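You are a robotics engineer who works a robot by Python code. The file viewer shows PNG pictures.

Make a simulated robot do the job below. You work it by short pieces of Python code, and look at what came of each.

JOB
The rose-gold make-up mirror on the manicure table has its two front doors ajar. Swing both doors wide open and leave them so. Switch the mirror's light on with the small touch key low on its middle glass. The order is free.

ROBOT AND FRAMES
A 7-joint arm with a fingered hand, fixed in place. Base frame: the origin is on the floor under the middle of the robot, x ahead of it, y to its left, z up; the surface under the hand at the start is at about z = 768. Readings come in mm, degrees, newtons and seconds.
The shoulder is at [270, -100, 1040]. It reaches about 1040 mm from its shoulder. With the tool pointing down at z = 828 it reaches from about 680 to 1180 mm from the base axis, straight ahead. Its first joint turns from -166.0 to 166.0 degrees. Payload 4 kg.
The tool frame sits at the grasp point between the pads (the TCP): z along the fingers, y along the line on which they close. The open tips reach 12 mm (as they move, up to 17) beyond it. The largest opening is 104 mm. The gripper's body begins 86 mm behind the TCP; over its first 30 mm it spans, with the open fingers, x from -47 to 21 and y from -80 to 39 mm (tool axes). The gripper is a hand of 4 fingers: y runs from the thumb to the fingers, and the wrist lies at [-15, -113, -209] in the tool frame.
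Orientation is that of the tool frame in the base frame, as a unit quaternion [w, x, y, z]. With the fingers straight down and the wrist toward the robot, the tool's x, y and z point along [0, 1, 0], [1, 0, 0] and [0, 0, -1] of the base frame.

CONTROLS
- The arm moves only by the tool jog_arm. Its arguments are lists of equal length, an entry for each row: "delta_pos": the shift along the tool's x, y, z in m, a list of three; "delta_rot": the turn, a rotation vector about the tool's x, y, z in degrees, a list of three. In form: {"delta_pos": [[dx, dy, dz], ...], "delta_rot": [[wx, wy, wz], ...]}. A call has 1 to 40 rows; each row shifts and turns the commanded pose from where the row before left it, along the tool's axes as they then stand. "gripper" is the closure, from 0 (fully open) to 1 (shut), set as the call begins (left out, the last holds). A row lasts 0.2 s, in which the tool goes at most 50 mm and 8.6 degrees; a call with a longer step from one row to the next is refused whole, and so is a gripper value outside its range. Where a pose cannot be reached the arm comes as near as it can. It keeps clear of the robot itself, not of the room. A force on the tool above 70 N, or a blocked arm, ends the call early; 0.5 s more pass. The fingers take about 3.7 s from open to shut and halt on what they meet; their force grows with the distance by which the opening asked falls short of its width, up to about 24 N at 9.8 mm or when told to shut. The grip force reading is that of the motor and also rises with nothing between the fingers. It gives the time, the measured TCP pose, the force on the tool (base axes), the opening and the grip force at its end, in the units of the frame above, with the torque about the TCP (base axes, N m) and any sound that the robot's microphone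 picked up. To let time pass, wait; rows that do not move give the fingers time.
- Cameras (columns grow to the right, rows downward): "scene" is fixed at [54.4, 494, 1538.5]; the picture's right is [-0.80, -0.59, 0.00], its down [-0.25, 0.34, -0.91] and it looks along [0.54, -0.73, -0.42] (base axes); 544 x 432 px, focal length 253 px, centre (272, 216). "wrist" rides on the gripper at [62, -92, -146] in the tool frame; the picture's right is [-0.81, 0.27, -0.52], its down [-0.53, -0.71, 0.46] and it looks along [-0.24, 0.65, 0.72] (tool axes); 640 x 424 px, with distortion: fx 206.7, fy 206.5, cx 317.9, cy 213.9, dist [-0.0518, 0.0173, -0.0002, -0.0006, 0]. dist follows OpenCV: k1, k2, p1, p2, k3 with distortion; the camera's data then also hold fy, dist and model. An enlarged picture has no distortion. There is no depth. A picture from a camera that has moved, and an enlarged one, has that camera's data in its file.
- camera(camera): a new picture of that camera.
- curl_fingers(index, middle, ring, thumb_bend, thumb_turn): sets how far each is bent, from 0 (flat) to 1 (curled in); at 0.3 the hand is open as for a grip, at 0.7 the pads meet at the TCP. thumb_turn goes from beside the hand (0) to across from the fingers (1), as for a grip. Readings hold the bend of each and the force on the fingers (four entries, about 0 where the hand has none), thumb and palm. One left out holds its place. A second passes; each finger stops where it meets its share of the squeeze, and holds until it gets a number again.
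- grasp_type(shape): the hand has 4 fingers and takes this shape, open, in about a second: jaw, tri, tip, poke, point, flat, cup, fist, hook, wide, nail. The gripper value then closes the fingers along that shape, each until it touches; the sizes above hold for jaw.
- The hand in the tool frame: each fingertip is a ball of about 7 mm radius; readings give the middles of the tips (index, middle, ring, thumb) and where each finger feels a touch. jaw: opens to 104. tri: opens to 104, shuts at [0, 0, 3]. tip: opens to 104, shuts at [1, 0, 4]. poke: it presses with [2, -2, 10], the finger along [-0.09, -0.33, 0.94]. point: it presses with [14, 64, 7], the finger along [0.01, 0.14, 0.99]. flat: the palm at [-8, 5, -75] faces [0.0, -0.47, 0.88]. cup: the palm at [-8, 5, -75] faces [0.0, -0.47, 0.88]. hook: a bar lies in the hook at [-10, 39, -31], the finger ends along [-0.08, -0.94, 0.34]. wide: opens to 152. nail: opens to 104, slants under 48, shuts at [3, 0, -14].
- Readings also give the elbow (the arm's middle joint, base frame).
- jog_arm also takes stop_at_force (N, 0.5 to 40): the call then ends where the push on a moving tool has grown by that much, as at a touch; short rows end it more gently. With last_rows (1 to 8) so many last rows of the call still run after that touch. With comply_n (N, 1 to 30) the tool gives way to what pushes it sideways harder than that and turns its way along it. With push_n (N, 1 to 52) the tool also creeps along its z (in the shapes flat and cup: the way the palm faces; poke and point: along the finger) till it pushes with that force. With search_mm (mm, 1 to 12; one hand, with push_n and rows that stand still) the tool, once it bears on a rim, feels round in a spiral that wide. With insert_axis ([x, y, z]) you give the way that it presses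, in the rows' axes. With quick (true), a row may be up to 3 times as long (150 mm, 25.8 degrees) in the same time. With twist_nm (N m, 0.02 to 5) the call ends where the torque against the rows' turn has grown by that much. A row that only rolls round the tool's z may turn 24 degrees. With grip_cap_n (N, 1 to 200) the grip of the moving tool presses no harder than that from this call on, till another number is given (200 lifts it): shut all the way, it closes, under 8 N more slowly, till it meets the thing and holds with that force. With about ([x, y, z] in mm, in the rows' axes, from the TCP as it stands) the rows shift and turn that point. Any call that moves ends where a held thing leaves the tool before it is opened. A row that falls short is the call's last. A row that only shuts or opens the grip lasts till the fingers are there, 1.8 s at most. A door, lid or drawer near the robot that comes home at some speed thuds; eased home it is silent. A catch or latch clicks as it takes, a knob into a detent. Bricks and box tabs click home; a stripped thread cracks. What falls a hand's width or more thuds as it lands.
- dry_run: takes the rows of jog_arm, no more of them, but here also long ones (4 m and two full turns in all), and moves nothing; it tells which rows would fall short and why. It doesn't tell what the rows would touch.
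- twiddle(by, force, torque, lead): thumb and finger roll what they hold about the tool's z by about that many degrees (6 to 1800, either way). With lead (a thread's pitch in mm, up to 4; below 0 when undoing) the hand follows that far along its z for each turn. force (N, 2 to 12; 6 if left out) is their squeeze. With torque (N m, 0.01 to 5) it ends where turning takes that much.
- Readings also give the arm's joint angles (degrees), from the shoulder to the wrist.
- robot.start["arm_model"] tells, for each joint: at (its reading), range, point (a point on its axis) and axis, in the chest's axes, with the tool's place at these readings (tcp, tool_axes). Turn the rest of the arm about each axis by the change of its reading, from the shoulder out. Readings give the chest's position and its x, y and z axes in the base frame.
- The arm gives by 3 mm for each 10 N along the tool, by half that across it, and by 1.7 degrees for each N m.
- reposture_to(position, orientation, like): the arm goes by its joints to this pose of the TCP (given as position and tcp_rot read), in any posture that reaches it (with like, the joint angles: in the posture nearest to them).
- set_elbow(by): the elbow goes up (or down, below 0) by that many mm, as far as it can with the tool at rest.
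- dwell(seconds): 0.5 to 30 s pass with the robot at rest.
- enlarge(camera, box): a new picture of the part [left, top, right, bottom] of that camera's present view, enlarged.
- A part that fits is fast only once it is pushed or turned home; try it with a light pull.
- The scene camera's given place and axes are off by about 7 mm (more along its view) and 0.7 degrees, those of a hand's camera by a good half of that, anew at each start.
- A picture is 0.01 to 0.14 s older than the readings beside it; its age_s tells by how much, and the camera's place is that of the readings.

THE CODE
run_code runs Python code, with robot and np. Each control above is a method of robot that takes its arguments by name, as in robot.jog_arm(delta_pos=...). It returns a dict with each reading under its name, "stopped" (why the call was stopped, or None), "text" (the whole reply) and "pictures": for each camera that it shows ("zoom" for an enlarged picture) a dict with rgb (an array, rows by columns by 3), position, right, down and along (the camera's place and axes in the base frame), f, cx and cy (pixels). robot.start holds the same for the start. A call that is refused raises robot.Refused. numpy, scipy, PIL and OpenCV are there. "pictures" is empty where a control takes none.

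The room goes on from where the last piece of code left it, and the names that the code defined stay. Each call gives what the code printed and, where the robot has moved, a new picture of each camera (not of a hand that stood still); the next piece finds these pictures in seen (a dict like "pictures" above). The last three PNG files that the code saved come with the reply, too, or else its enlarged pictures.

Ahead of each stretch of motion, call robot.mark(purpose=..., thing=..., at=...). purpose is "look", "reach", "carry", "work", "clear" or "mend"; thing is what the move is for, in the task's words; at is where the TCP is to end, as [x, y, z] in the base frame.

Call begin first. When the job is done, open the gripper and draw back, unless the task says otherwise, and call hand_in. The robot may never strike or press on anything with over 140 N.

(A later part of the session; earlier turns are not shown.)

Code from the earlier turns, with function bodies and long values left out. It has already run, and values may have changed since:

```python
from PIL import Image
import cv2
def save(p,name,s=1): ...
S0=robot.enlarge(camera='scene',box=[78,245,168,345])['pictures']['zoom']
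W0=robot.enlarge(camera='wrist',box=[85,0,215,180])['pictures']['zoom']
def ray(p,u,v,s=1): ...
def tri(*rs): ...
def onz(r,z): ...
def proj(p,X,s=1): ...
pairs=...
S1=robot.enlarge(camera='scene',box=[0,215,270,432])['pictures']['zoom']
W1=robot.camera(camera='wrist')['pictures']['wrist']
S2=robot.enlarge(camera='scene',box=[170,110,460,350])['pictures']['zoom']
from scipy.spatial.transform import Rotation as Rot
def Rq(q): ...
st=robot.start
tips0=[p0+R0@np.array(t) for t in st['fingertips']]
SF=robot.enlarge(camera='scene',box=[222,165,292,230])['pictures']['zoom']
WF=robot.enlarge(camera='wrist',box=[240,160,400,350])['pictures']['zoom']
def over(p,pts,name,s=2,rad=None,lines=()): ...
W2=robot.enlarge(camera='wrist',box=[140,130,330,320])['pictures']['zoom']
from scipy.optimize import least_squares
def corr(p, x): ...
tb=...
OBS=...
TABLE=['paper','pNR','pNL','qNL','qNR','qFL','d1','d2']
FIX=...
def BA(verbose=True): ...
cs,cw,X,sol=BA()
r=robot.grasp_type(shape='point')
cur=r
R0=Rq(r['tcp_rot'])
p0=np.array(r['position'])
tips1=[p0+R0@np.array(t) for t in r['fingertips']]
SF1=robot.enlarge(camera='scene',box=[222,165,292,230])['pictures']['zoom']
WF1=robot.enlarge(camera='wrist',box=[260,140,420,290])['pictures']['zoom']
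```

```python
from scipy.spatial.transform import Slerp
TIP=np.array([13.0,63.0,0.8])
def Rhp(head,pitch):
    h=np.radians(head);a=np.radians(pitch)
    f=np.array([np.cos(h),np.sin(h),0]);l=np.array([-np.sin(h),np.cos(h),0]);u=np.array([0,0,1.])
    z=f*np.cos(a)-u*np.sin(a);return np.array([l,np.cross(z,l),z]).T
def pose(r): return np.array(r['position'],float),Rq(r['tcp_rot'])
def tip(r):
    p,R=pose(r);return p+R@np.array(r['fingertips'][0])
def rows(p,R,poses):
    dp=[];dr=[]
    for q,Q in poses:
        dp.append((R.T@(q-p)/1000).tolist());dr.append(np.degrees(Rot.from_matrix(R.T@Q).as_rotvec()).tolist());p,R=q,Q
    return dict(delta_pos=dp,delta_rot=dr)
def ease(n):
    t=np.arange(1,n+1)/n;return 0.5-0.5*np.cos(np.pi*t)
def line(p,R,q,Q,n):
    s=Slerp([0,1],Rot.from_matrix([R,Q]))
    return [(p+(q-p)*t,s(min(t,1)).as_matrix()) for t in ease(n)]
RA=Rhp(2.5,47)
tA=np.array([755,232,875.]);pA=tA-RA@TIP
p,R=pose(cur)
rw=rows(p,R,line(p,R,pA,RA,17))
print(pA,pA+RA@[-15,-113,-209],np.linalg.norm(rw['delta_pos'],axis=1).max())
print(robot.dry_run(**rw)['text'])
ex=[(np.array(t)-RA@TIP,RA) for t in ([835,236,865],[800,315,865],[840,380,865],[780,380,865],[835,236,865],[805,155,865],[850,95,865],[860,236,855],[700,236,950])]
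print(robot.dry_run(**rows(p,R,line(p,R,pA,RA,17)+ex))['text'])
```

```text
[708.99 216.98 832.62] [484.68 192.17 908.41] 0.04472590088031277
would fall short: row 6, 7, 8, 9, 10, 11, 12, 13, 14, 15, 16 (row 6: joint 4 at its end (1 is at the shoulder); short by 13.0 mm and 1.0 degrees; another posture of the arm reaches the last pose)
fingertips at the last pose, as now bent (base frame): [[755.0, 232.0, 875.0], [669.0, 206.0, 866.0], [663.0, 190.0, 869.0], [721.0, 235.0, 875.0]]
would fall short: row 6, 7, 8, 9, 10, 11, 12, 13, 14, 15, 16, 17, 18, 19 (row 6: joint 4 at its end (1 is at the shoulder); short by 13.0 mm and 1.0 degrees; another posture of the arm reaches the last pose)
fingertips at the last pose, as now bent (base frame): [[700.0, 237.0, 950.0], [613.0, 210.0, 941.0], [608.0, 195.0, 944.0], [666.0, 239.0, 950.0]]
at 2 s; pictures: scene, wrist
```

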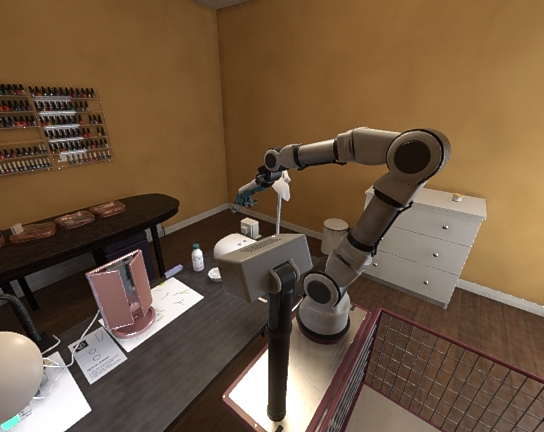

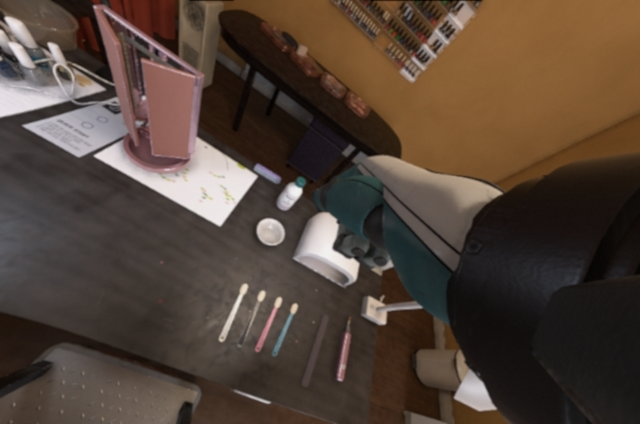

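```python
AM=robot.start['arm_model'];CP=np.array(robot.start['chest position']);CA=np.array(robot.start['chest axes']).T
def FK(q):
    Rr=np.eye(3);t=np.zeros(3);pts=[]
    for i in range(7):
        a=np.array(AM['axis'][i]);c=np.array(AM['point'][i])
        pts.append(CP+CA@(Rr@c+t))
        Ri=Rot.from_rotvec(a/np.linalg.norm(a)*np.radians(q[i]-AM['at'][i])).as_matrix()
        t=Rr@(c-Ri@c)+t;Rr=Rr@Ri
    return CP+CA@(Rr@np.array(AM['tcp'])+t),CA@Rr@np.array(AM['tool_axes']).T,pts
def IK(q,p,R):
    q=np.array(q,float)
    for it in range(40):
        def e(q):
            a,b,_=FK(q);return np.r_[(p-a),300*Rot.from_matrix(R@b.T).as_rotvec()]
        e0=e(q)
        if np.linalg.norm(e0)<0.05:break
        J=np.array([(e0-e(q+0.01*np.eye(7)[i]))/0.01 for i in range(7)]).T
        d=np.linalg.pinv(J)@e0;q+=d*min(1,3/np.abs(d).max())
    return q
WR=np.array([-15,-113,-209.]);SH=np.array([270,-100,1040.])
def bow(p,R,q,Q,n,b):
    s=Slerp([0,1],Rot.from_matrix([R,Q]))
    return [(p+(q-p)*t+4*t*(1-t)*np.array(b),s(min(t,1)).as_matrix()) for t in ease(n)]
for head,pitch in [(2.5,47),(5,55),(8,60)]:
    RA=Rhp(head,pitch);tA=np.array([760,231,875.]);pA=tA-RA@TIP
    path=bow(p,R,pA,RA,18,[55,10,20])
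    q=cur['joint angles'];print(head,pitch)
    for i,(a,b) in enumerate(path):
        q=IK(q,a,b)
        if i%3==2: print(i,q.round(),(a+b@TIP).round(),(a+b@WR).round(),FK(q)[2][3].round())
    print(robot.dry_run(**rows(p,R,path))['text'])
```

```text
2.5 47
2 [ -1. -24.  -4. 135.   1.  29.  -3.] [ 686.  -86. 1145.] [ 500. -115. 1346.] [ 134. -105. 1443.]
5 [ 11. -17.  18. 140.  -5.   8.  13.] [ 733.  -18. 1104.] [ 522.  -49. 1277.] [ 189.  -71. 1457.]
8 [ 73. -21.  91. 145.   7. -20.  20.] [ 771.   70. 1038.] [ 532.   36. 1169.] [ 264.   55. 1437.]
11 [ 87. -45. 118. 143.  21. -40.  34.] [780. 153. 962.] [ 521.  116. 1046.] [ 288.  214. 1328.]
14 [ 83. -63. 126. 138.  40. -44.  39.] [768. 211. 900.] [500. 172. 947.] [ 255.  291. 1209.]
17 [ 81. -70. 129. 134.  48. -44.  38.] [760. 231. 875.] [490. 191. 908.] [ 235.  307. 1163.]
every row is in reach
fingertips at the last pose, as now bent (base frame): [[760.0, 232.0, 875.0], [673.0, 205.0, 865.0], [668.0, 190.0, 869.0], [726.0, 234.0, 875.0]]
5 55
2 [ -2. -24.  -4. 135.   1.  30.  -3.] [ 686.  -86. 1145.] [ 502. -116. 1348.] [ 136. -106. 1444.]
5 [  7. -16.  14. 139.  -4.  11.  11.] [ 732.  -18. 1103.] [ 527.  -52. 1284.] [ 192.  -79. 1458.]
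8 [ 70. -18.  87. 143.   0. -14.  23.] [ 770.   70. 1038.] [ 541.   31. 1185.] [ 264.   37. 1443.]
11 [ 87. -40. 116. 143.  12. -34.  35.] [780. 153. 962.] [ 531.  108. 1072.] [ 293.  186. 1356.]
14 [ 85. -57. 124. 139.  27. -40.  41.] [768. 211. 899.] [510. 161. 981.] [ 269.  270. 1252.]
17 [ 83. -63. 127. 137.  33. -41.  42.] [760. 231. 875.] [499. 180. 946.] [ 251.  291. 1210.]
every row is in reach
fingertips at the last pose, as now bent (base frame): [[760.0, 231.0, 875.0], [674.0, 201.0, 878.0], [670.0, 185.0, 882.0], [727.0, 233.0, 880.0]]
8 60
2 [ -2. -24.  -4. 134.   1.  31.  -4.] [ 685.  -86. 1145.] [ 503. -117. 1349.] [ 137. -107. 1444.]
5 [  4. -16.  11. 138.  -3.  13.   9.] [ 731.  -18. 1103.] [ 531.  -55. 1288.] [ 194.  -85. 1459.]
8 [ 69. -15.  85. 142.  -4. -11.  24.] [ 770.   70. 1037.] [ 548.   25. 1195.] [ 268.   18. 1449.]
11 [ 89. -35. 116. 142.   5. -31.  35.] [779. 153. 961.] [ 541.   99. 1088.] [ 303.  160. 1376.]
14 [ 88. -52. 125. 140.  18. -39.  41.] [768. 211. 899.] [ 520.  150. 1002.] [ 290.  248. 1285.]
17 [ 86. -57. 127. 138.  24. -41.  43.] [760. 231. 875.] [509. 167. 969.] [ 276.  273. 1247.]
every row is in reach
fingertips at the last pose, as now bent (base frame): [[760.0, 231.0, 875.0], [677.0, 197.0, 886.0], [673.0, 181.0, 891.0], [727.0, 231.0, 883.0]]
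at 2 s; pictures: scene, wrist
```

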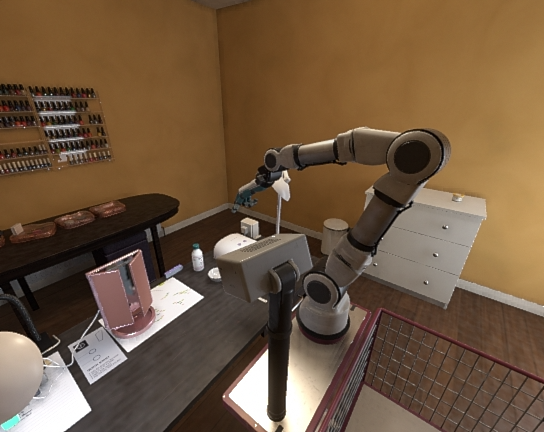

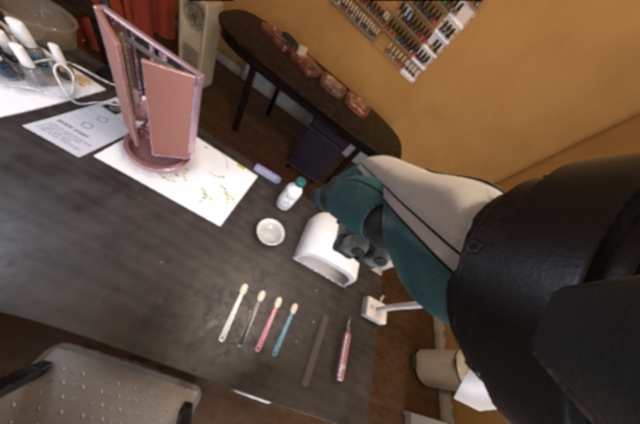

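```python
Sc=corr(robot.start['pictures']['scene'],cs);S2c=corr(S2,cs)
post=onz(ray(Sc,277,415),752);print('post',post, 'arm base',onz(ray(Sc,324,325),755))
def sym(a,b,y0):
    o,d=ray(S2c,*b,2);o=o.copy();d=d.copy();o[1]=2*y0-o[1];d[1]*=-1
    return tri(ray(S2c,*a,2),(o,d))
for a,b in [((188,533),(415,447)),((275,560),(507,447)),((308,693),(535,570))]: print(sym(a,b,post[1]))
def headdist(q,lo=np.array([260,70,1170.]),hi=np.array([385,275,1310.])):
    pts=FK(q)[2];m=1e9
    for a,b in [(pts[1],pts[3]),(pts[3],pts[5])]:
        for t in np.linspace(0,1,20):
            x=a+(b-a)*t;m=min(m,np.linalg.norm(np.maximum(0,np.maximum(lo-x,x-hi))))
    return m
for head,pitch in [(2.5,47),(5,55),(8,60)]:
    RA=Rhp(head,pitch);tA=np.array([765,231,875.]);pA=tA-RA@TIP
    for seed in ([-50,40,0,135,50,-80,0],[-30,40,-20,135,50,-80,0],[-10,45,-40,135,50,-80,0],[5,50,-50,135,50,-80,0]):
        q=IK(seed,pA,RA);print(head,pitch,q.round(),FK(q)[2][3].round(),round(headdist(q)),np.linalg.norm(FK(q)[0]-pA).round(1))
```

```text
post [266.79 158.1  752.  ] arm base [ 297.34 -194.23  755.  ]
(array([ 344.78,  243.72, 1265.86]), [13.732109722630039, 13.732109722630044])
(array([ 281.77,  248.5 , 1282.81]), [11.673905302248956, 11.673905302249109])
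(array([ 260.48,  245.66, 1209.85]), [17.43292724077378, 17.43292724077391])
2.5 47 [-52.  49.   1. 134.  49. -83.   2.] [ 486.  173. 1286.] 15 0.0
2.5 47 [-52.  49.   0. 134.  49. -82.   2.] [ 484.  175. 1286.] 14 0.0
2.5 47 [-53.  49.  -1. 134.  50. -82.   3.] [ 479.  179. 1286.] 10 0.0
2.5 47 [-53.  49.  -0. 134.  50. -82.   3.] [ 481.  177. 1286.] 11 0.0
5 55 [-49.  43.   2. 136.  45. -72.  -1.] [ 480.  142. 1321.] 25 0.0
5 55 [-49.  43.   1. 136.  45. -72.  -1.] [ 478.  144. 1321.] 23 0.0
5 55 [-51.  43.  -1. 136.  45. -71.   0.] [ 472.  149. 1321.] 18 0.0
5 55 [-51.  43.  -1. 136.  45. -71.   0.] [ 471.  150. 1321.] 17 0.0
8 60 [-46.  39.   2. 137.  41. -65.  -3.] [ 477.  118. 1342.] 34 0.0
8 60 [-47.  39.   0. 137.  41. -65.  -2.] [ 474.  121. 1342.] 31 0.0
8 60 [-49.  39.  -2. 137.  40. -64.  -1.] [ 467.  127. 1342.] 25 0.0
8 60 [-50.  39.  -3. 137.  40. -64.  -1.] [ 465.  129. 1342.] 23 0.0
at 2 s; pictures: none, as the robot has not moved
```

```python
for y0 in (158,180,200,220):
    print(y0,[ (sym(a,b,y0)[0].round(),round(sym(a,b,y0)[1][0])) for a,b in [((188,533),(415,447)),((275,560),(507,447)),((308,693),(535,570))]])
def nullv(q):
    a0,b0,_=FK(q)
    J=[]
    for i in range(7):
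        a,b,_=FK(q+0.01*np.eye(7)[i]);J.append(np.r_[a-a0,300*Rot.from_matrix(b@b0.T).as_rotvec()]/0.01)
    n=np.linalg.svd(np.array(J).T)[2][-1];return n*np.sign(n[0])
cand={}
for head,pitch in [(2.5,47),(5,55)]:
    RA=Rhp(head,pitch);tA=np.array([765,231,875.]);pA=tA-RA@TIP
    q=IK([-50,40,0,135,50,-80,0],pA,RA)
    for k in range(9):
        q2=IK(q,np.array([800,320,865])-RA@TIP,RA);q2=IK(q2,np.array([835,380,865])-RA@TIP,RA)
        q3=IK(q,np.array([805,150,865])-RA@TIP,RA);q3=IK(q3,np.array([830,105,865])-RA@TIP,RA)
        print(pitch,k,q.round(),FK(q)[2][3].round(),round(headdist(q)),'|L',q2[[3,5]].round(),round(headdist(q2)),'|R',q3[[3,5]].round())
        cand[pitch,k]=q.copy()
        for j in range(3): q=IK(q+5*nullv(q),pA,RA)
```

```text
158 [(array([ 345.,  244., 1266.]), 14), (array([ 282.,  248., 1283.]), 12), (array([ 261.,  246., 1210.]), 17)]
180 [(array([ 326.,  260., 1284.]), 13), (array([ 267.,  264., 1300.]), 11), (array([ 247.,  262., 1231.]), 16)]
200 [(array([ 308.,  275., 1300.]), 12), (array([ 253.,  279., 1315.]), 10), (array([ 234.,  277., 1251.]), 15)]
220 [(array([ 290.,  290., 1316.]), 11), (array([ 239.,  294., 1330.]), 10), (array([ 222.,  291., 1271.]), 14)]
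47 0 [-52.  49.   1. 134.  49. -83.   2.] [ 486.  173. 1286.] 15 |L [106. -71.] 17 |R [138. -85.]
47 1 [-43.  50.  10. 134.  48. -88.  -3.] [ 522.  144. 1282.] 42 |L [106. -77.] 35 |R [138. -88.]
47 2 [-34.  52.  20. 134.  45. -94.  -8.] [ 557.  113. 1273.] 69 |L [106. -82.] 58 |R [138. -91.]
47 3 [-26.  55.  29. 134.  42. -99. -14.] [ 590.   79. 1256.] 94 |L [106. -88.] 80 |R [138. -94.]
47 4 [ -19.   59.   37.  134.   39. -104.  -20.] [ 621.   45. 1233.] 120 |L [106. -92.] 103 |R [138. -97.]
47 5 [ -12.   64.   44.  134.   34. -109.  -27.] [ 648.   10. 1202.] 144 |L [106. -97.] 124 |R [ 138. -100.]
47 6 [  -6.   69.   51.  134.   28. -114.  -35.] [ 670.  -24. 1165.] 167 |L [ 106. -101.] 145 |R [ 138. -102.]
47 7 [  -1.   76.   57.  134.   22. -117.  -44.] [ 685.  -55. 1123.] 186 |L [ 106. -104.] 163 |R [ 138. -104.]
47 8 [   2.   82.   62.  134.   15. -120.  -53.] [ 694.  -82. 1077.] 203 |L [ 106. -107.] 180 |R [ 138. -105.]
55 0 [-49.  43.   2. 136.  45. -72.  -1.] [ 480.  142. 1321.] 25 |L [108. -61.] 11 |R [140. -74.]
55 1 [-40.  44.  11. 136.  45. -77.  -6.] [ 513.  113. 1318.] 52 |L [108. -67.] 35 |R [140. -77.]
55 2 [-31.  46.  21. 136.  44. -82. -11.] [ 545.   83. 1309.] 77 |L [108. -72.] 59 |R [140. -79.]
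55 3 [-23.  49.  31. 136.  42. -87. -17.] [ 577.   52. 1294.] 101 |L [108. -78.] 81 |R [140. -82.]
55 4 [-15.  53.  39. 136.  40. -92. -23.] [ 608.   18. 1271.] 124 |L [108. -83.] 103 |R [140. -84.]
55 5 [ -8.  58.  48. 136.  37. -98. -30.] [ 637.  -17. 1240.] 147 |L [108. -88.] 124 |R [140. -87.]
55 6 [  -2.   65.   55.  136.   33. -103.  -37.] [ 661.  -50. 1201.] 169 |L [108. -92.] 145 |R [140. -90.]
55 7 [   2.   72.   61.  136.   29. -108.  -45.] [ 680.  -81. 1155.] 188 |L [108. -97.] 163 |R [140. -93.]
55 8 [   6.   79.   67.  136.   23. -112.  -54.] [ 691. -108. 1104.] 205 |L [ 108. -100.] 180 |R [140. -95.]
at 2 s; pictures: none, as the robot has not moved
```

```python
Wc=corr(W1,cw)
print('white lamp',tri(ray(Sc,283,188),ray(Wc,478,392)))
q0=np.array(cur['joint angles'])
for tA in ([765,231,875.],[745,230,885.]):
    RA=Rhp(5,55);tA=np.array(tA);pA=tA-RA@TIP
    qA=IK((cand[55,4]+cand[55,5])/2,pA,RA);print(qA)
    for t in np.linspace(0,1,11):
        q=q0+(qA-q0)*t;a,b,pts=FK(q)
        d=(pA-p)/np.linalg.norm(pA-p)
        print(round(t,1),(a+b@TIP).round(),pts[5].round(),pts[3].round(),round(headdist(q)),round(np.linalg.norm(np.cross(a-p,d))))
```

```text
white lamp (array([ 535.1 , -229.56, 1232.91]), [10.98933933302023, 10.989339333020055])
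[-11.5   55.37  43.56 136.15  38.73 -95.07 -26.18]
0.0 [ 664. -109. 1160.] [ 488. -138. 1370.] [ 117. -109. 1437.] 176 2
0.1 [ 724.  -60. 1139.] [ 533. -101. 1334.] [ 175. -105. 1455.] 172 49
0.2 [ 772.   -7. 1113.] [ 570.  -64. 1292.] [ 235.  -99. 1464.] 164 86
0.3 [ 806.   46. 1082.] [ 595.  -26. 1244.] [ 295.  -92. 1465.] 149 109
0.4 [ 829.   95. 1050.] [ 610.   10. 1194.] [ 354.  -82. 1457.] 141 120
0.5 [ 839.  138. 1016.] [ 613.   46. 1143.] [ 410.  -70. 1441.] 141 120
0.6 [840. 174. 983.] [ 607.   79. 1094.] [ 463.  -58. 1417.] 141 109
0.7 [831. 202. 951.] [ 591.  109. 1049.] [ 512.  -44. 1386.] 139 91
0.8 [815. 220. 922.] [ 567.  136. 1008.] [ 555.  -29. 1348.] 137 65
0.9 [793. 229. 896.] [537. 160. 973.] [ 592.  -14. 1305.] 134 34
1.0 [765. 231. 875.] [503. 180. 946.] [ 623.    1. 1257.] 135 0
[-12.27  54.29  45.28 138.63  41.24 -97.09 -25.24]
0.0 [ 664. -109. 1160.] [ 488. -138. 1370.] [ 117. -109. 1437.] 176 2
0.1 [ 723.  -57. 1139.] [ 532. -100. 1333.] [ 174. -105. 1455.] 172 50
0.2 [ 769.   -3. 1112.] [ 567.  -61. 1290.] [ 233.  -99. 1464.] 162 87
0.3 [ 802.   51. 1081.] [ 590.  -23. 1242.] [ 292.  -91. 1465.] 146 111
0.4 [ 821.  100. 1049.] [ 602.   14. 1192.] [ 350.  -81. 1458.] 137 121
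0.5 [ 830.  144. 1016.] [ 603.   50. 1142.] [ 406.  -69. 1442.] 136 120
0.6 [827. 179. 984.] [ 594.   83. 1094.] [ 459.  -56. 1419.] 140 109
0.7 [816. 205. 954.] [ 575.  112. 1051.] [ 507.  -41. 1389.] 137 90
0.8 [798. 222. 926.] [ 550.  138. 1012.] [ 549.  -26. 1353.] 134 64
0.9 [774. 230. 903.] [518. 161. 980.] [ 586.  -10. 1311.] 132 34
1.0 [745. 230. 885.] [483. 179. 956.] [ 617.    5. 1264.] 132 0
at 2 s; pictures: none, as the robot has not moved
```

```python
L1=robot.enlarge(camera='wrist',box=[350,280,560,424])['pictures']['zoom'];save(L1,'l1.png',1.5)
L2=robot.enlarge(camera='scene',box=[235,135,335,240])['pictures']['zoom'];save(L2,'l2.png',1.5)
RA=Rhp(5,55);tA=np.array([765,231,875.]);pA=tA-RA@TIP
qA=IK(cand[55,4],pA,RA)
RM=Rhp(4,66);tM=np.array([765,125,965.]);pM=tM-RM@TIP
q=qA
for a,b in line(pA,RA,pM,RM,8):
    q=IK(q,a,b);print(q.round(),FK(q)[2][3].round(),round(headdist(q)))
qM=q
for t in np.linspace(0,1,11):
    q=q0+(qM-q0)*t;a,b,pts=FK(q)
    print(round(t,1),(a+b@TIP).round(),pts[5].round(),pts[3].round(),round(headdist(q)))
```

```text
[-14.  52.  40. 137.  40. -92. -23.] [ 606.   13. 1277.] 125
[-12.  49.  41. 138.  41. -89. -24.] [ 598.   -1. 1293.] 130
[ -9.  45.  42. 141.  42. -85. -24.] [ 584.  -23. 1317.] 137
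[ -5.  40.  44. 143.  43. -79. -25.] [ 561.  -48. 1346.] 147
[  0.  34.  46. 145.  44. -73. -27.] [ 532.  -70. 1374.] 138
[  4.  29.  48. 146.  45. -66. -28.] [ 502.  -87. 1397.] 132
[  7.  26.  49. 146.  46. -61. -28.] [ 479.  -95. 1411.] 129
[  8.  24.  49. 146.  46. -60. -29.] [ 471.  -98. 1415.] 128
0.0 [ 664. -109. 1160.] [ 488. -138. 1370.] [ 117. -109. 1437.] 176
0.1 [ 702.  -68. 1142.] [ 515. -107. 1342.] [ 153. -102. 1449.] 172
0.2 [ 732.  -28. 1122.] [ 537.  -78. 1310.] [ 189.  -96. 1458.] 166
0.3 [ 755.    9. 1099.] [ 553.  -51. 1277.] [ 226.  -92. 1463.] 149
0.4 [ 772.   41. 1076.] [ 563.  -27. 1243.] [ 263.  -88. 1465.] 136
0.5 [ 782.   69. 1053.] [ 567.   -4. 1209.] [ 300.  -87. 1464.] 128
0.6 [ 788.   91. 1031.] [ 566.   17. 1178.] [ 337.  -86. 1460.] 124
0.7 [ 788.  107. 1011.] [ 560.   36. 1149.] [ 372.  -87. 1453.] 125
0.8 [784. 118. 993.] [ 550.   52. 1123.] [ 406.  -89. 1443.] 128
0.9 [776. 124. 977.] [ 537.   67. 1102.] [ 439.  -93. 1430.] 131
1.0 [765. 125. 965.] [ 521.   80. 1085.] [ 471.  -98. 1415.] 128
at 2 s; pictures: l1.png, l2.png
```

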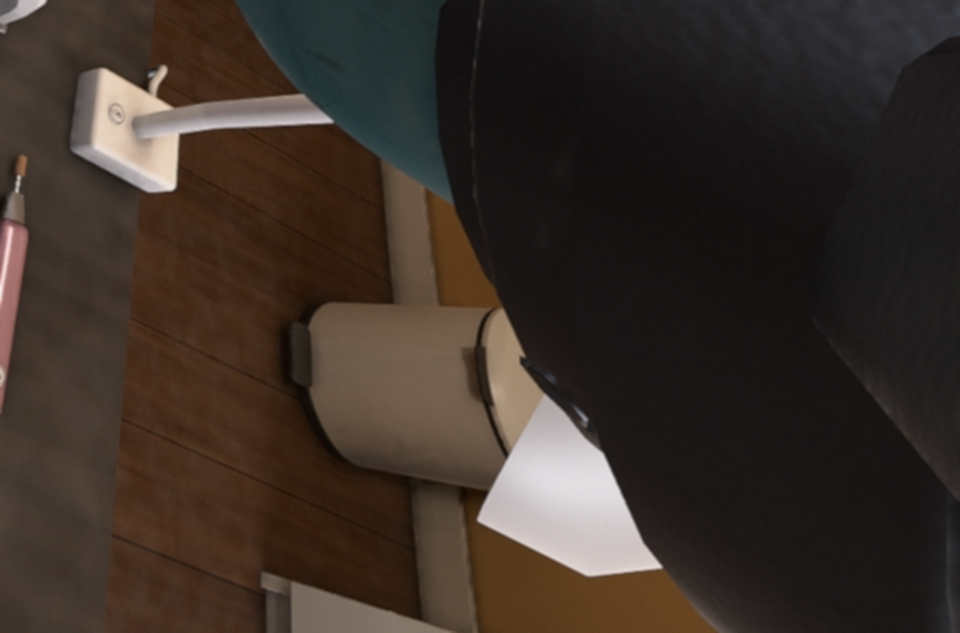

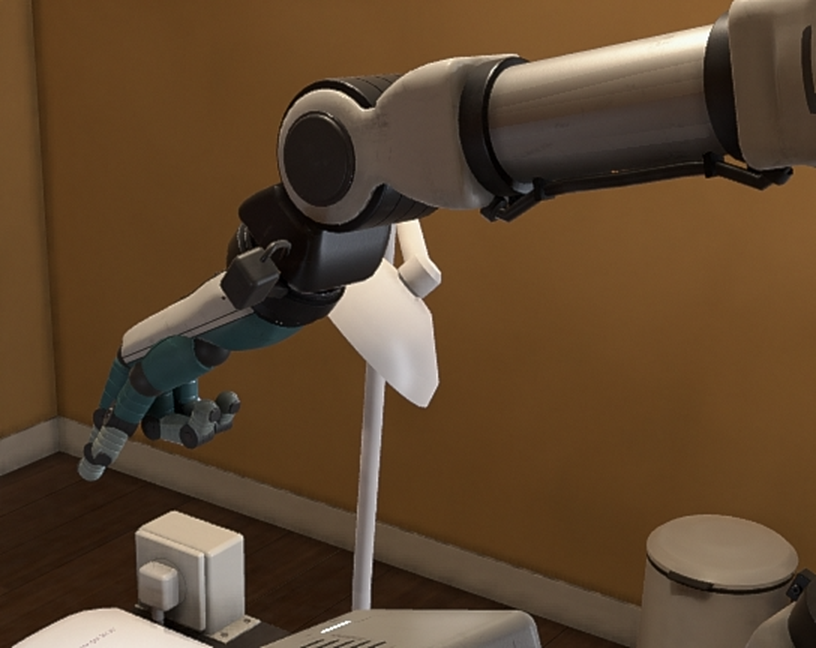

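```python
for a,b in [((425,407),(477,520)),((439,385),(586,576))]: print(tri(ray(corr(L2,cs),*a,1.5),ray(corr(L1,cw),*b,1.5)))
RM=Rhp(4,70);tM=np.array([770,140,975.]);pM=tM-RM@TIP
qM=IK([-15,25,22,143,30,-50,-20],pM,RM);print(qM)
for t in np.linspace(0,1,11):
    q=q0+(qM-q0)*t;a,b,pts=FK(q)
    print(round(t,1),(a+b@TIP).round(),pts[5].round(),pts[3].round(),round(headdist(q)))
q=qM
for a,b in line(pM,RM,pA,RA,8):
    q=IK(q,a,b);print(q.round(),FK(q)[2][3].round(),round(headdist(q)))
```

```text
(array([ 538.63, -278.74, 1176.48]), [0.8198804667854022, 0.8198804667850585])
(array([ 535.42, -289.08, 1188.81]), [0.8007464196013999, 0.8007464196011904])
[-17.17  15.01  20.98 142.44  49.13 -42.55 -25.48]
0.0 [ 664. -109. 1160.] [ 488. -138. 1370.] [ 117. -109. 1437.] 176
0.1 [ 696.  -69. 1148.] [ 511. -113. 1348.] [ 146. -109. 1447.] 175
0.2 [ 723.  -30. 1135.] [ 530.  -88. 1324.] [ 176. -108. 1455.] 173
0.3 [ 744.    6. 1120.] [ 545.  -62. 1298.] [ 206. -105. 1461.] 160
0.4 [ 761.   39. 1104.] [ 556.  -37. 1272.] [ 237. -101. 1464.] 145
0.5 [ 773.   67. 1085.] [ 562.  -12. 1245.] [ 267.  -95. 1466.] 131
0.6 [ 780.   91. 1065.] [ 564.   12. 1217.] [ 296.  -87. 1465.] 120
0.7 [ 784.  111. 1044.] [ 562.   35. 1190.] [ 325.  -78. 1461.] 110
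0.8 [ 783.  125. 1021.] [ 557.   57. 1163.] [ 353.  -68. 1456.] 102
0.9 [778. 135. 998.] [ 547.   77. 1137.] [ 380.  -56. 1449.] 96
1.0 [770. 140. 975.] [ 535.   95. 1112.] [ 405.  -42. 1439.] 92
[-18.  16.  21. 143.  49. -44. -25.] [ 412.  -39. 1437.] 93
[-19.  19.  22. 143.  47. -49. -22.] [ 432.  -28. 1427.] 95
[-21.  24.  22. 142.  46. -56. -19.] [ 459.  -10. 1411.] 102
[-24.  30.  22. 141.  45. -64. -16.] [ 489.   15. 1387.] 97
[-27.  36.  22. 140.  44. -72. -14.] [ 514.   41. 1359.] 90
[-29.  41.  21. 138.  44. -77. -12.] [ 531.   64. 1334.] 83
[-31.  44.  21. 137.  44. -81. -11.] [ 541.   79. 1316.] 78
[-31.  46.  21. 136.  44. -82. -11.] [ 544.   85. 1310.] 76
at 2 s; pictures: none, as the robot has not moved
```

```python
RM=Rhp(4,68);tM=np.array([762,150,965.]);pM=tM-RM@TIP
qM=IK([-8,20,32,143,46,-50,-27],pM,RM);print(qM,FK(qM)[2][3])
def quat(R):
    x,y,z,w=Rot.from_matrix(R).as_quat();return [w,x,y,z]
robot.mark(purpose='reach',thing='left door of the make-up mirror',at=pA.round().tolist())
cur=robot.reposture_to(position=pM.tolist(),orientation=quat(RM),like=qM.tolist());print(cur['text']);print(tip(cur))
```

```text
[ -9.45  19.47  32.84 143.63  49.77 -51.53 -25.67] [ 437.3   -49.3  1428.18]
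clock: 4.2
position: [706.0, 132.9, 940.2]
tcp_rot: [0.131, 0.67, 0.717, 0.139]
contact_force: [-0.1, 0.1, 0.3]
torque: [-0.02, -0.03, 0.0]
finger_gap: 0.1
finger_force: 0.0
shape: point
bend: [0.29, 1.0, 1.0, 0.98, 0.87]
finger forces: [0.1, 0.0, 0.1, 0.0, 0.0, 0.0]
fingertips: [[13.1, 59.2, 3.0], [-10.0, -7.0, -57.7], [-25.3, -9.7, -63.5], [17.0, 29.8, -27.3]]
joint angles: [-11.6, 19.2, 30.9, 143.6, 50.0, -51.3, -25.3]
elbow: [435.2, -43.6, 1429.2]
chest position: [271.6, -0.1, 1038.5]
chest axes: [[1.0, 0.0, -0.0016], [0.0, 1.0, 0.0003], [0.0016, -0.0003, 1.0]]
[760.99 149.77 959.6 ]
at 4 s; pictures: scene, wrist
```

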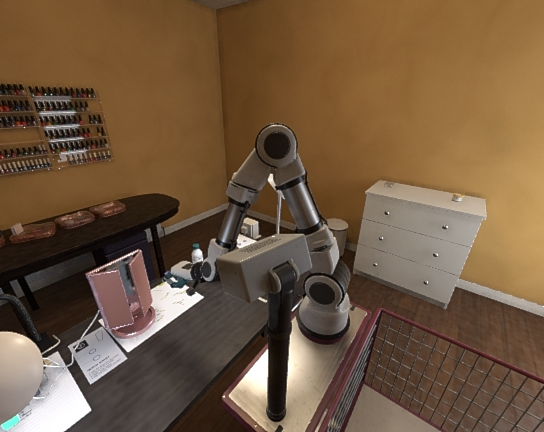

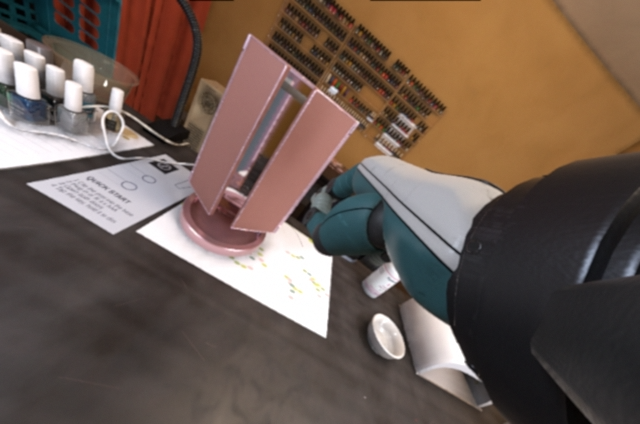

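```python
W3=robot.enlarge(camera='wrist',box=[170,25,370,260])['pictures']['zoom']
W4=robot.enlarge(camera='wrist',box=[20,140,340,345])['pictures']['zoom']
S3=robot.enlarge(camera='scene',box=[150,245,230,315])['pictures']['zoom']
save(W3,'w3.png',2);save(W4,'w4.png',2)
pc,Rc=pose(cur);tips2=[pc+Rc@np.array(t) for t in cur['fingertips']]
over(corr(S3,cs),tips2,'s3.png',2,7)
for n in X: print(n,proj(corr(W3,cw),X[n],2).round(),proj(corr(W4,cw),X[n],2).round())
print([proj(corr(S3,cs),t,2) for t in tips2])
```

```text
Lbf [432. 684.] [765. 309.]
Ltf [706. 156.] [1073. -283.]
Lth [576.  45.] [ 927. -408.]
Rbf [513. 731.] [856. 362.]
Rbh [661. 747.] [1022.  380.]
Rtf [809. 242.] [1188. -186.]
Rth [950. 356.] [1347.  -59.]
cap [1144.  831.] [1564.  475.]
d1 [ 654. 1536.] [1014. 1266.]
d2 [ 746. 2088.] [1117. 1885.]
lFR [229. 436.] [537.  31.]
pNL [166. 746.] [466. 379.]
pNR [ 845. 1119.] [1229.  797.]
paper [865. 819.] [1251.  461.]
qFL [273. 469.] [587.  69.]
qNL [-226.  576.] [ 26. 188.]
qNR [ 79. 757.] [369. 391.]
[array([210.98, 442.06]), array([465.35, 415.16]), array([520.44, 377.81]), array([278.47, 451.48])]
at 4 s; pictures: w3.png, w4.png, s3.png
```

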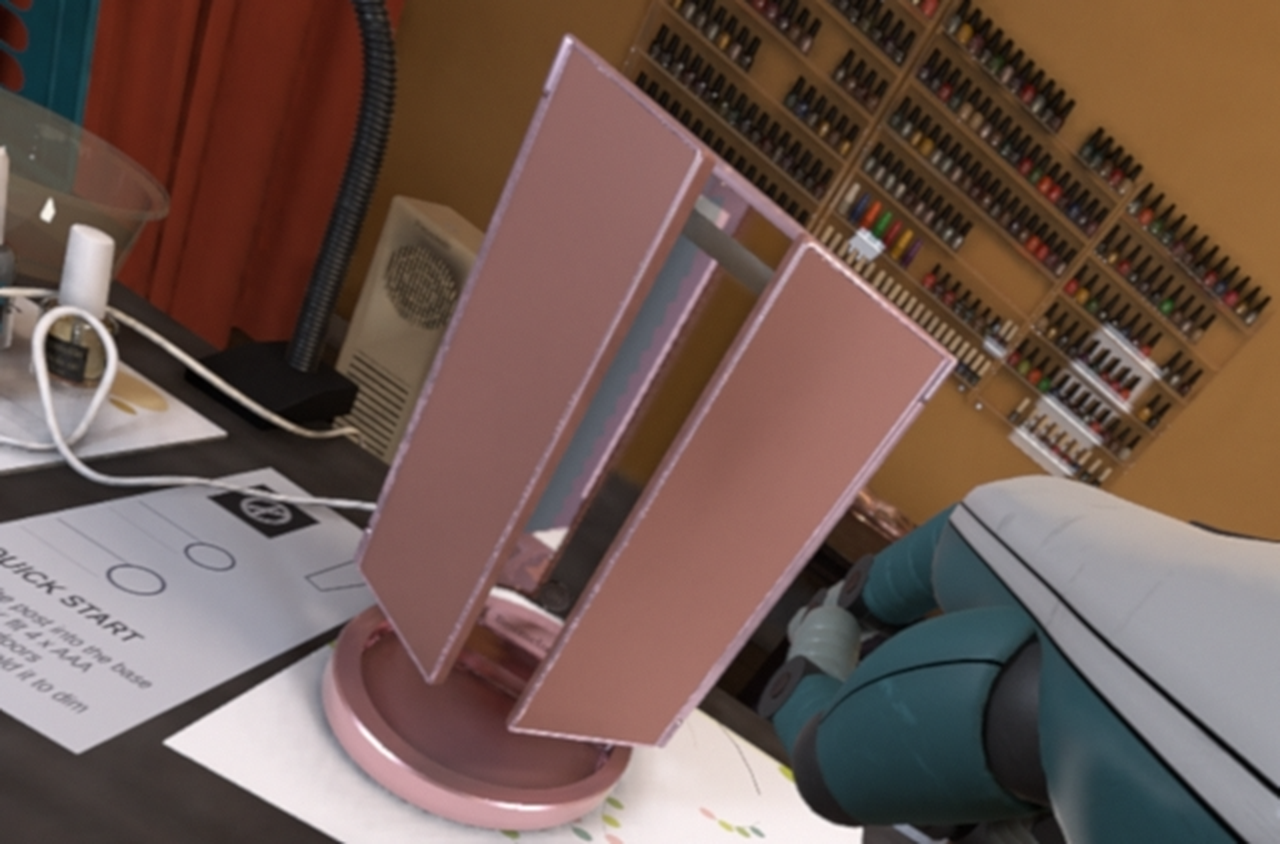

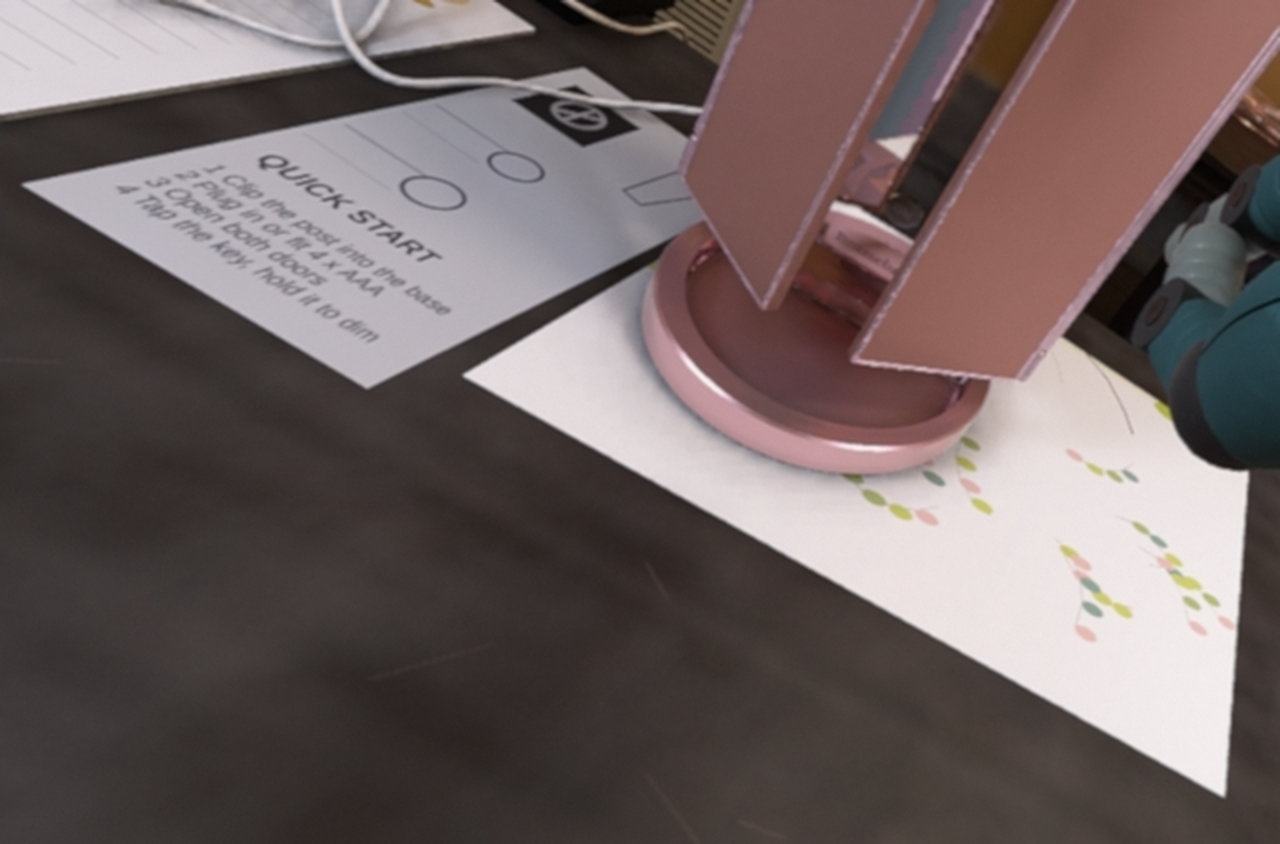

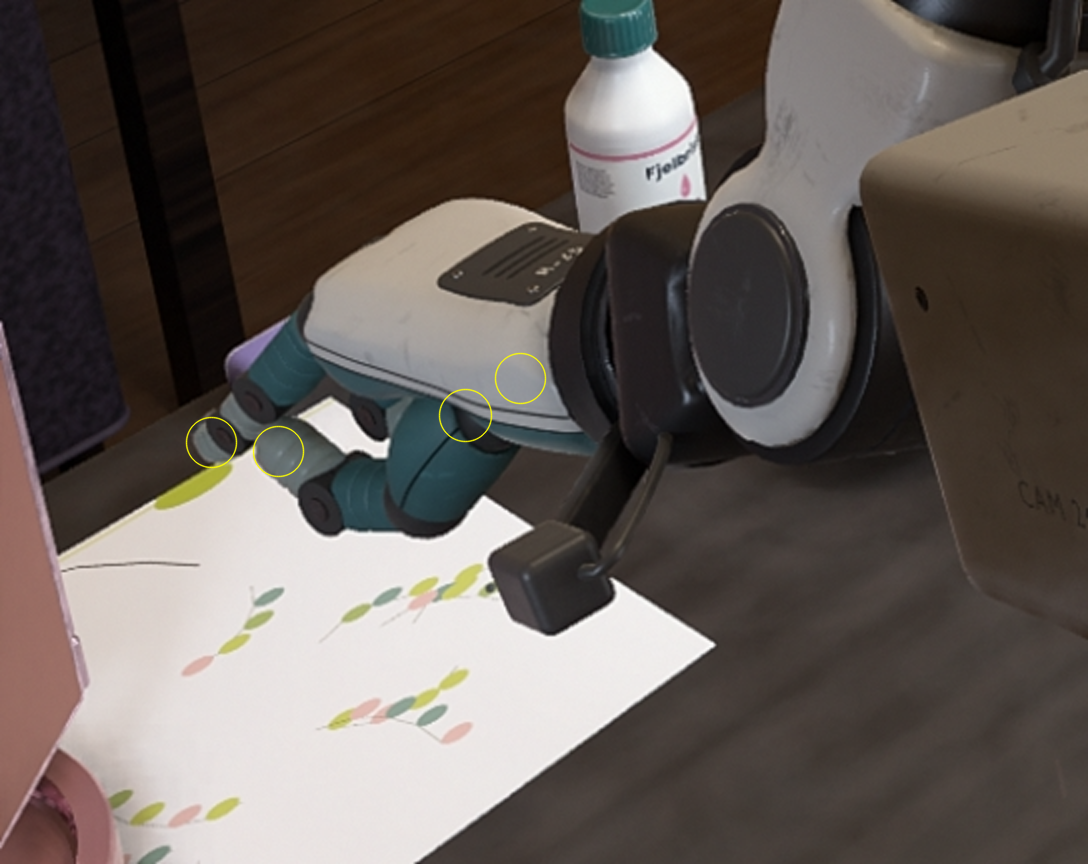

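```python
for n,uv in {'Lbf':(430,680),'Ltf':(700,152),'Lth':(575,44),'Rbf':(514,728),'Rbh':(659,745),'Rtf':(807,243),'Rth':(947,359),'Lbh':(361,569),'key':(556,596)}.items(): OBS.append((n,'w',W3,uv,2,3))
OBS+=[('Lbh','s',S0,(433,728),2,3),('key','s',S0,(598,518),2,5)]
for n,uv in {'lFR':(535,30),'pNL':(463,376),'pNR':(1225,797),'qFL':(584,67),'qNL':(22,185),'qNR':(367,389)}.items(): OBS.append((n,'w',W4,uv,2,2))
FIX+=[(tips2[0],'s',S3,(215,439),2,5),(tips2[3],'s',S3,(282,448),2,6)]
cs,cw,X,sol=BA()
for a,b in [('Lth','Ltf'),('Lbh','Lbf'),('Ltf','Lbf'),('Rth','Rtf'),('Rbh','Rbf'),('Rtf','Rbf'),('Rth','Rbh'),('Lth','Rth'),('Lbh','Rbh')]:
    d=X[b]-X[a];print(a,b,d,np.linalg.norm(d),np.degrees(np.arctan2(d[1],d[0])))
TIP=np.array(cur['fingertips'][0])
RA=Rhp(4,53);tA=np.array([775,232.5,872.]);pA=tA-RA@TIP
rw=rows(*pose(cur),line(*pose(cur),pA,RA,8))
d=robot.dry_run(**rw)['text'];print(d)
if d.startswith('every'):
    cur=robot.jog_arm(**rw);print(cur['text'],tip(cur),headdist(np.array(cur['joint angles'])))
```

```text
cam [-0.11  0.32 -0.71  5.11  0.93 -1.16 -0.07  0.03  0.27  5.12  1.41  1.35] rms 0.33208608510892507 max 1.2799480113463206
Lbf [815.59 256.01 813.52] [2.56 1.15 1.97]
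Lbh [855.99 317.35 812.71] [3.38 1.22 2.49]
Ltf [ 815.13  255.06 1040.15] [2.15 1.15 1.1 ]
Lth [ 854.66  317.24 1040.36] [2.32 1.18 1.05]
Rbf [817.18 217.07 814.08] [2.61 1.18 2.19]
Rbh [863.21 157.16 815.02] [2.93 1.17 2.29]
Rtf [ 817.46  217.24 1039.97] [2.04 1.1  1.1 ]
Rth [ 862.2   158.52 1040.26] [2.18 1.16 1.29]
cap [ 935.79 -119.16  905.77] [4.56 1.87 3.87]
d1 [623.98  47.59 768.88] [2.02 1.26 1.67]
d2 [558.55   1.13 768.9 ] [1.99 1.31 1.68]
key [865.97 238.05 853.97] [5.16 1.36 3.48]
lFR [946.52 451.38 770.73] [3.13 1.64 1.78]
pNL [760.59 313.82 769.07] [2.27 1.16 1.59]
pNR [763.58  -5.43 768.85] [2.17 1.23 1.6 ]
paper [982.94  -3.17 768.88] [3.59 1.75 1.74]
qFL [944.89 423.28 769.22] [3.08 1.47 1.56]
qNL [745.1  430.63 768.94] [2.29 1.44 1.56]
qNR [741.08 326.18 768.73] [2.22 1.21 1.62]
Lth Ltf [-39.53 -62.18  -0.21] 73.67739751292595 -122.44580368381652
Lbh Lbf [-40.39 -61.34   0.82] 73.44996485981336 -123.36622191960467
Ltf Lbf [   0.46    0.95 -226.63] 226.63044048688565 64.22282015079955
Rth Rtf [-44.74  58.72  -0.29] 73.82166598025361 127.30524120740688
Rbh Rbf [-46.03  59.9   -0.94] 75.55027970335236 127.5360309260661
Rtf Rbf [  -0.28   -0.17 -225.88] 225.88350717062994 -148.3389471722617
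Rth Rbh [   1.01   -1.36 -225.24] 225.24813231503293 -53.34667648001899
Lth Rth [   7.53 -158.72   -0.1 ] 158.90084816379428 -87.28234383052984
Lbh Rbh [   7.22 -160.19    2.31] 160.36878101244722 -87.41937859649657
every row is in reach
fingertips at the last pose, as now bent (base frame): [[773.0, 233.0, 874.0], [685.0, 203.0, 883.0], [681.0, 188.0, 885.0], [731.0, 234.0, 880.0]]
clock: 6.8
position: [725.7, 214.8, 840.4]
tcp_rot: [0.216, 0.646, 0.694, 0.234]
contact_force: [-1.2, -0.2, 0.2]
torque: [0.02, -0.01, 0.02]
finger_gap: 0.1
finger_force: 0.0
shape: point
bend: [0.29, 1.0, 1.0, 0.98, 0.87]
finger forces: [0.1, 0.1, 0.1, 0.0, 0.0, 0.1]
fingertips: [[13.1, 59.2, 3.0], [-10.0, -7.0, -57.7], [-25.3, -9.7, -63.5], [17.0, 29.8, -27.3]]
joint angles: [-26.5, 48.3, 26.3, 134.8, 42.9, -87.1, -14.5]
elbow: [568.2, 70.1, 1296.1]
joints allow a turn about the tool's z of: [230.0, -360.0]
chest position: [271.7, 0.2, 1038.5]
chest axes: [[1.0, 0.0, -0.0017], [0.0, 1.0, 0.0], [0.0017, 0.0, 1.0]] [773.64 231.33 873.78] 90.76098777762292
at 7 s; pictures: scene, wrist
```

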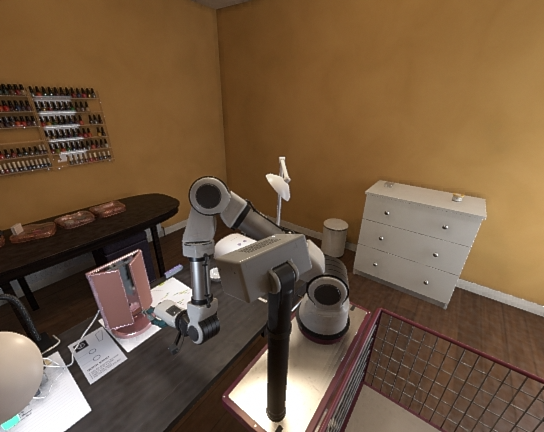

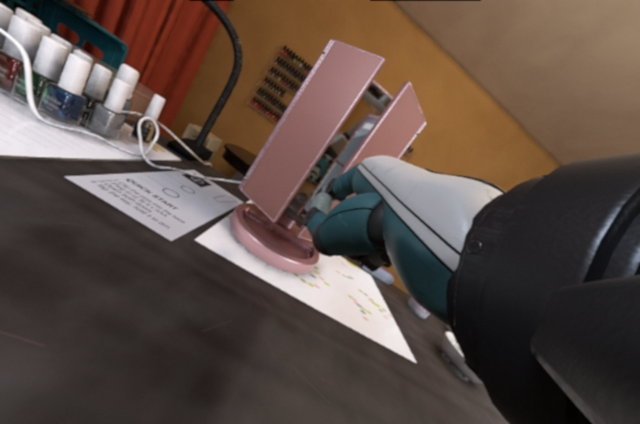

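```python
W5=robot.enlarge(camera='wrist',box=[200,30,440,285])['pictures']['zoom']
S4=robot.enlarge(camera='scene',box=[85,250,195,355])['pictures']['zoom']
W6=robot.enlarge(camera='wrist',box=[230,150,360,270])['pictures']['zoom']
pc,Rc=pose(cur);tips3=[pc+Rc@np.array(t) for t in cur['fingertips']]
over(corr(W5,cw),[X[n] for n in X],'w5.png',2);over(corr(S4,cs),tips3,'s4.png',2,7);over(corr(W6,cw),tips3[:1]+[X['key']],'w6.png',2,7)
for n in X: print(n,proj(corr(W5,cw),X[n],2).round())
```

```text
Lbf [490. 636.]
Lbh [386. 536.]
Ltf [852. 103.]
Lth [689.  41.]
Rbf [572. 685.]
Rbh [679. 713.]
Rtf [932. 181.]
Rth [984. 310.]
cap [1092.  782.]
d1 [1135. 1714.]
d2 [1913. 2982.]
key [587. 557.]
lFR [187. 437.]
pNL [230. 699.]
pNR [ 960. 1107.]
paper [802. 810.]
qFL [231. 469.]
qNL [-212.  490.]
qNR [152. 703.]
at 7 s; pictures: w5.png, s4.png, w6.png
```

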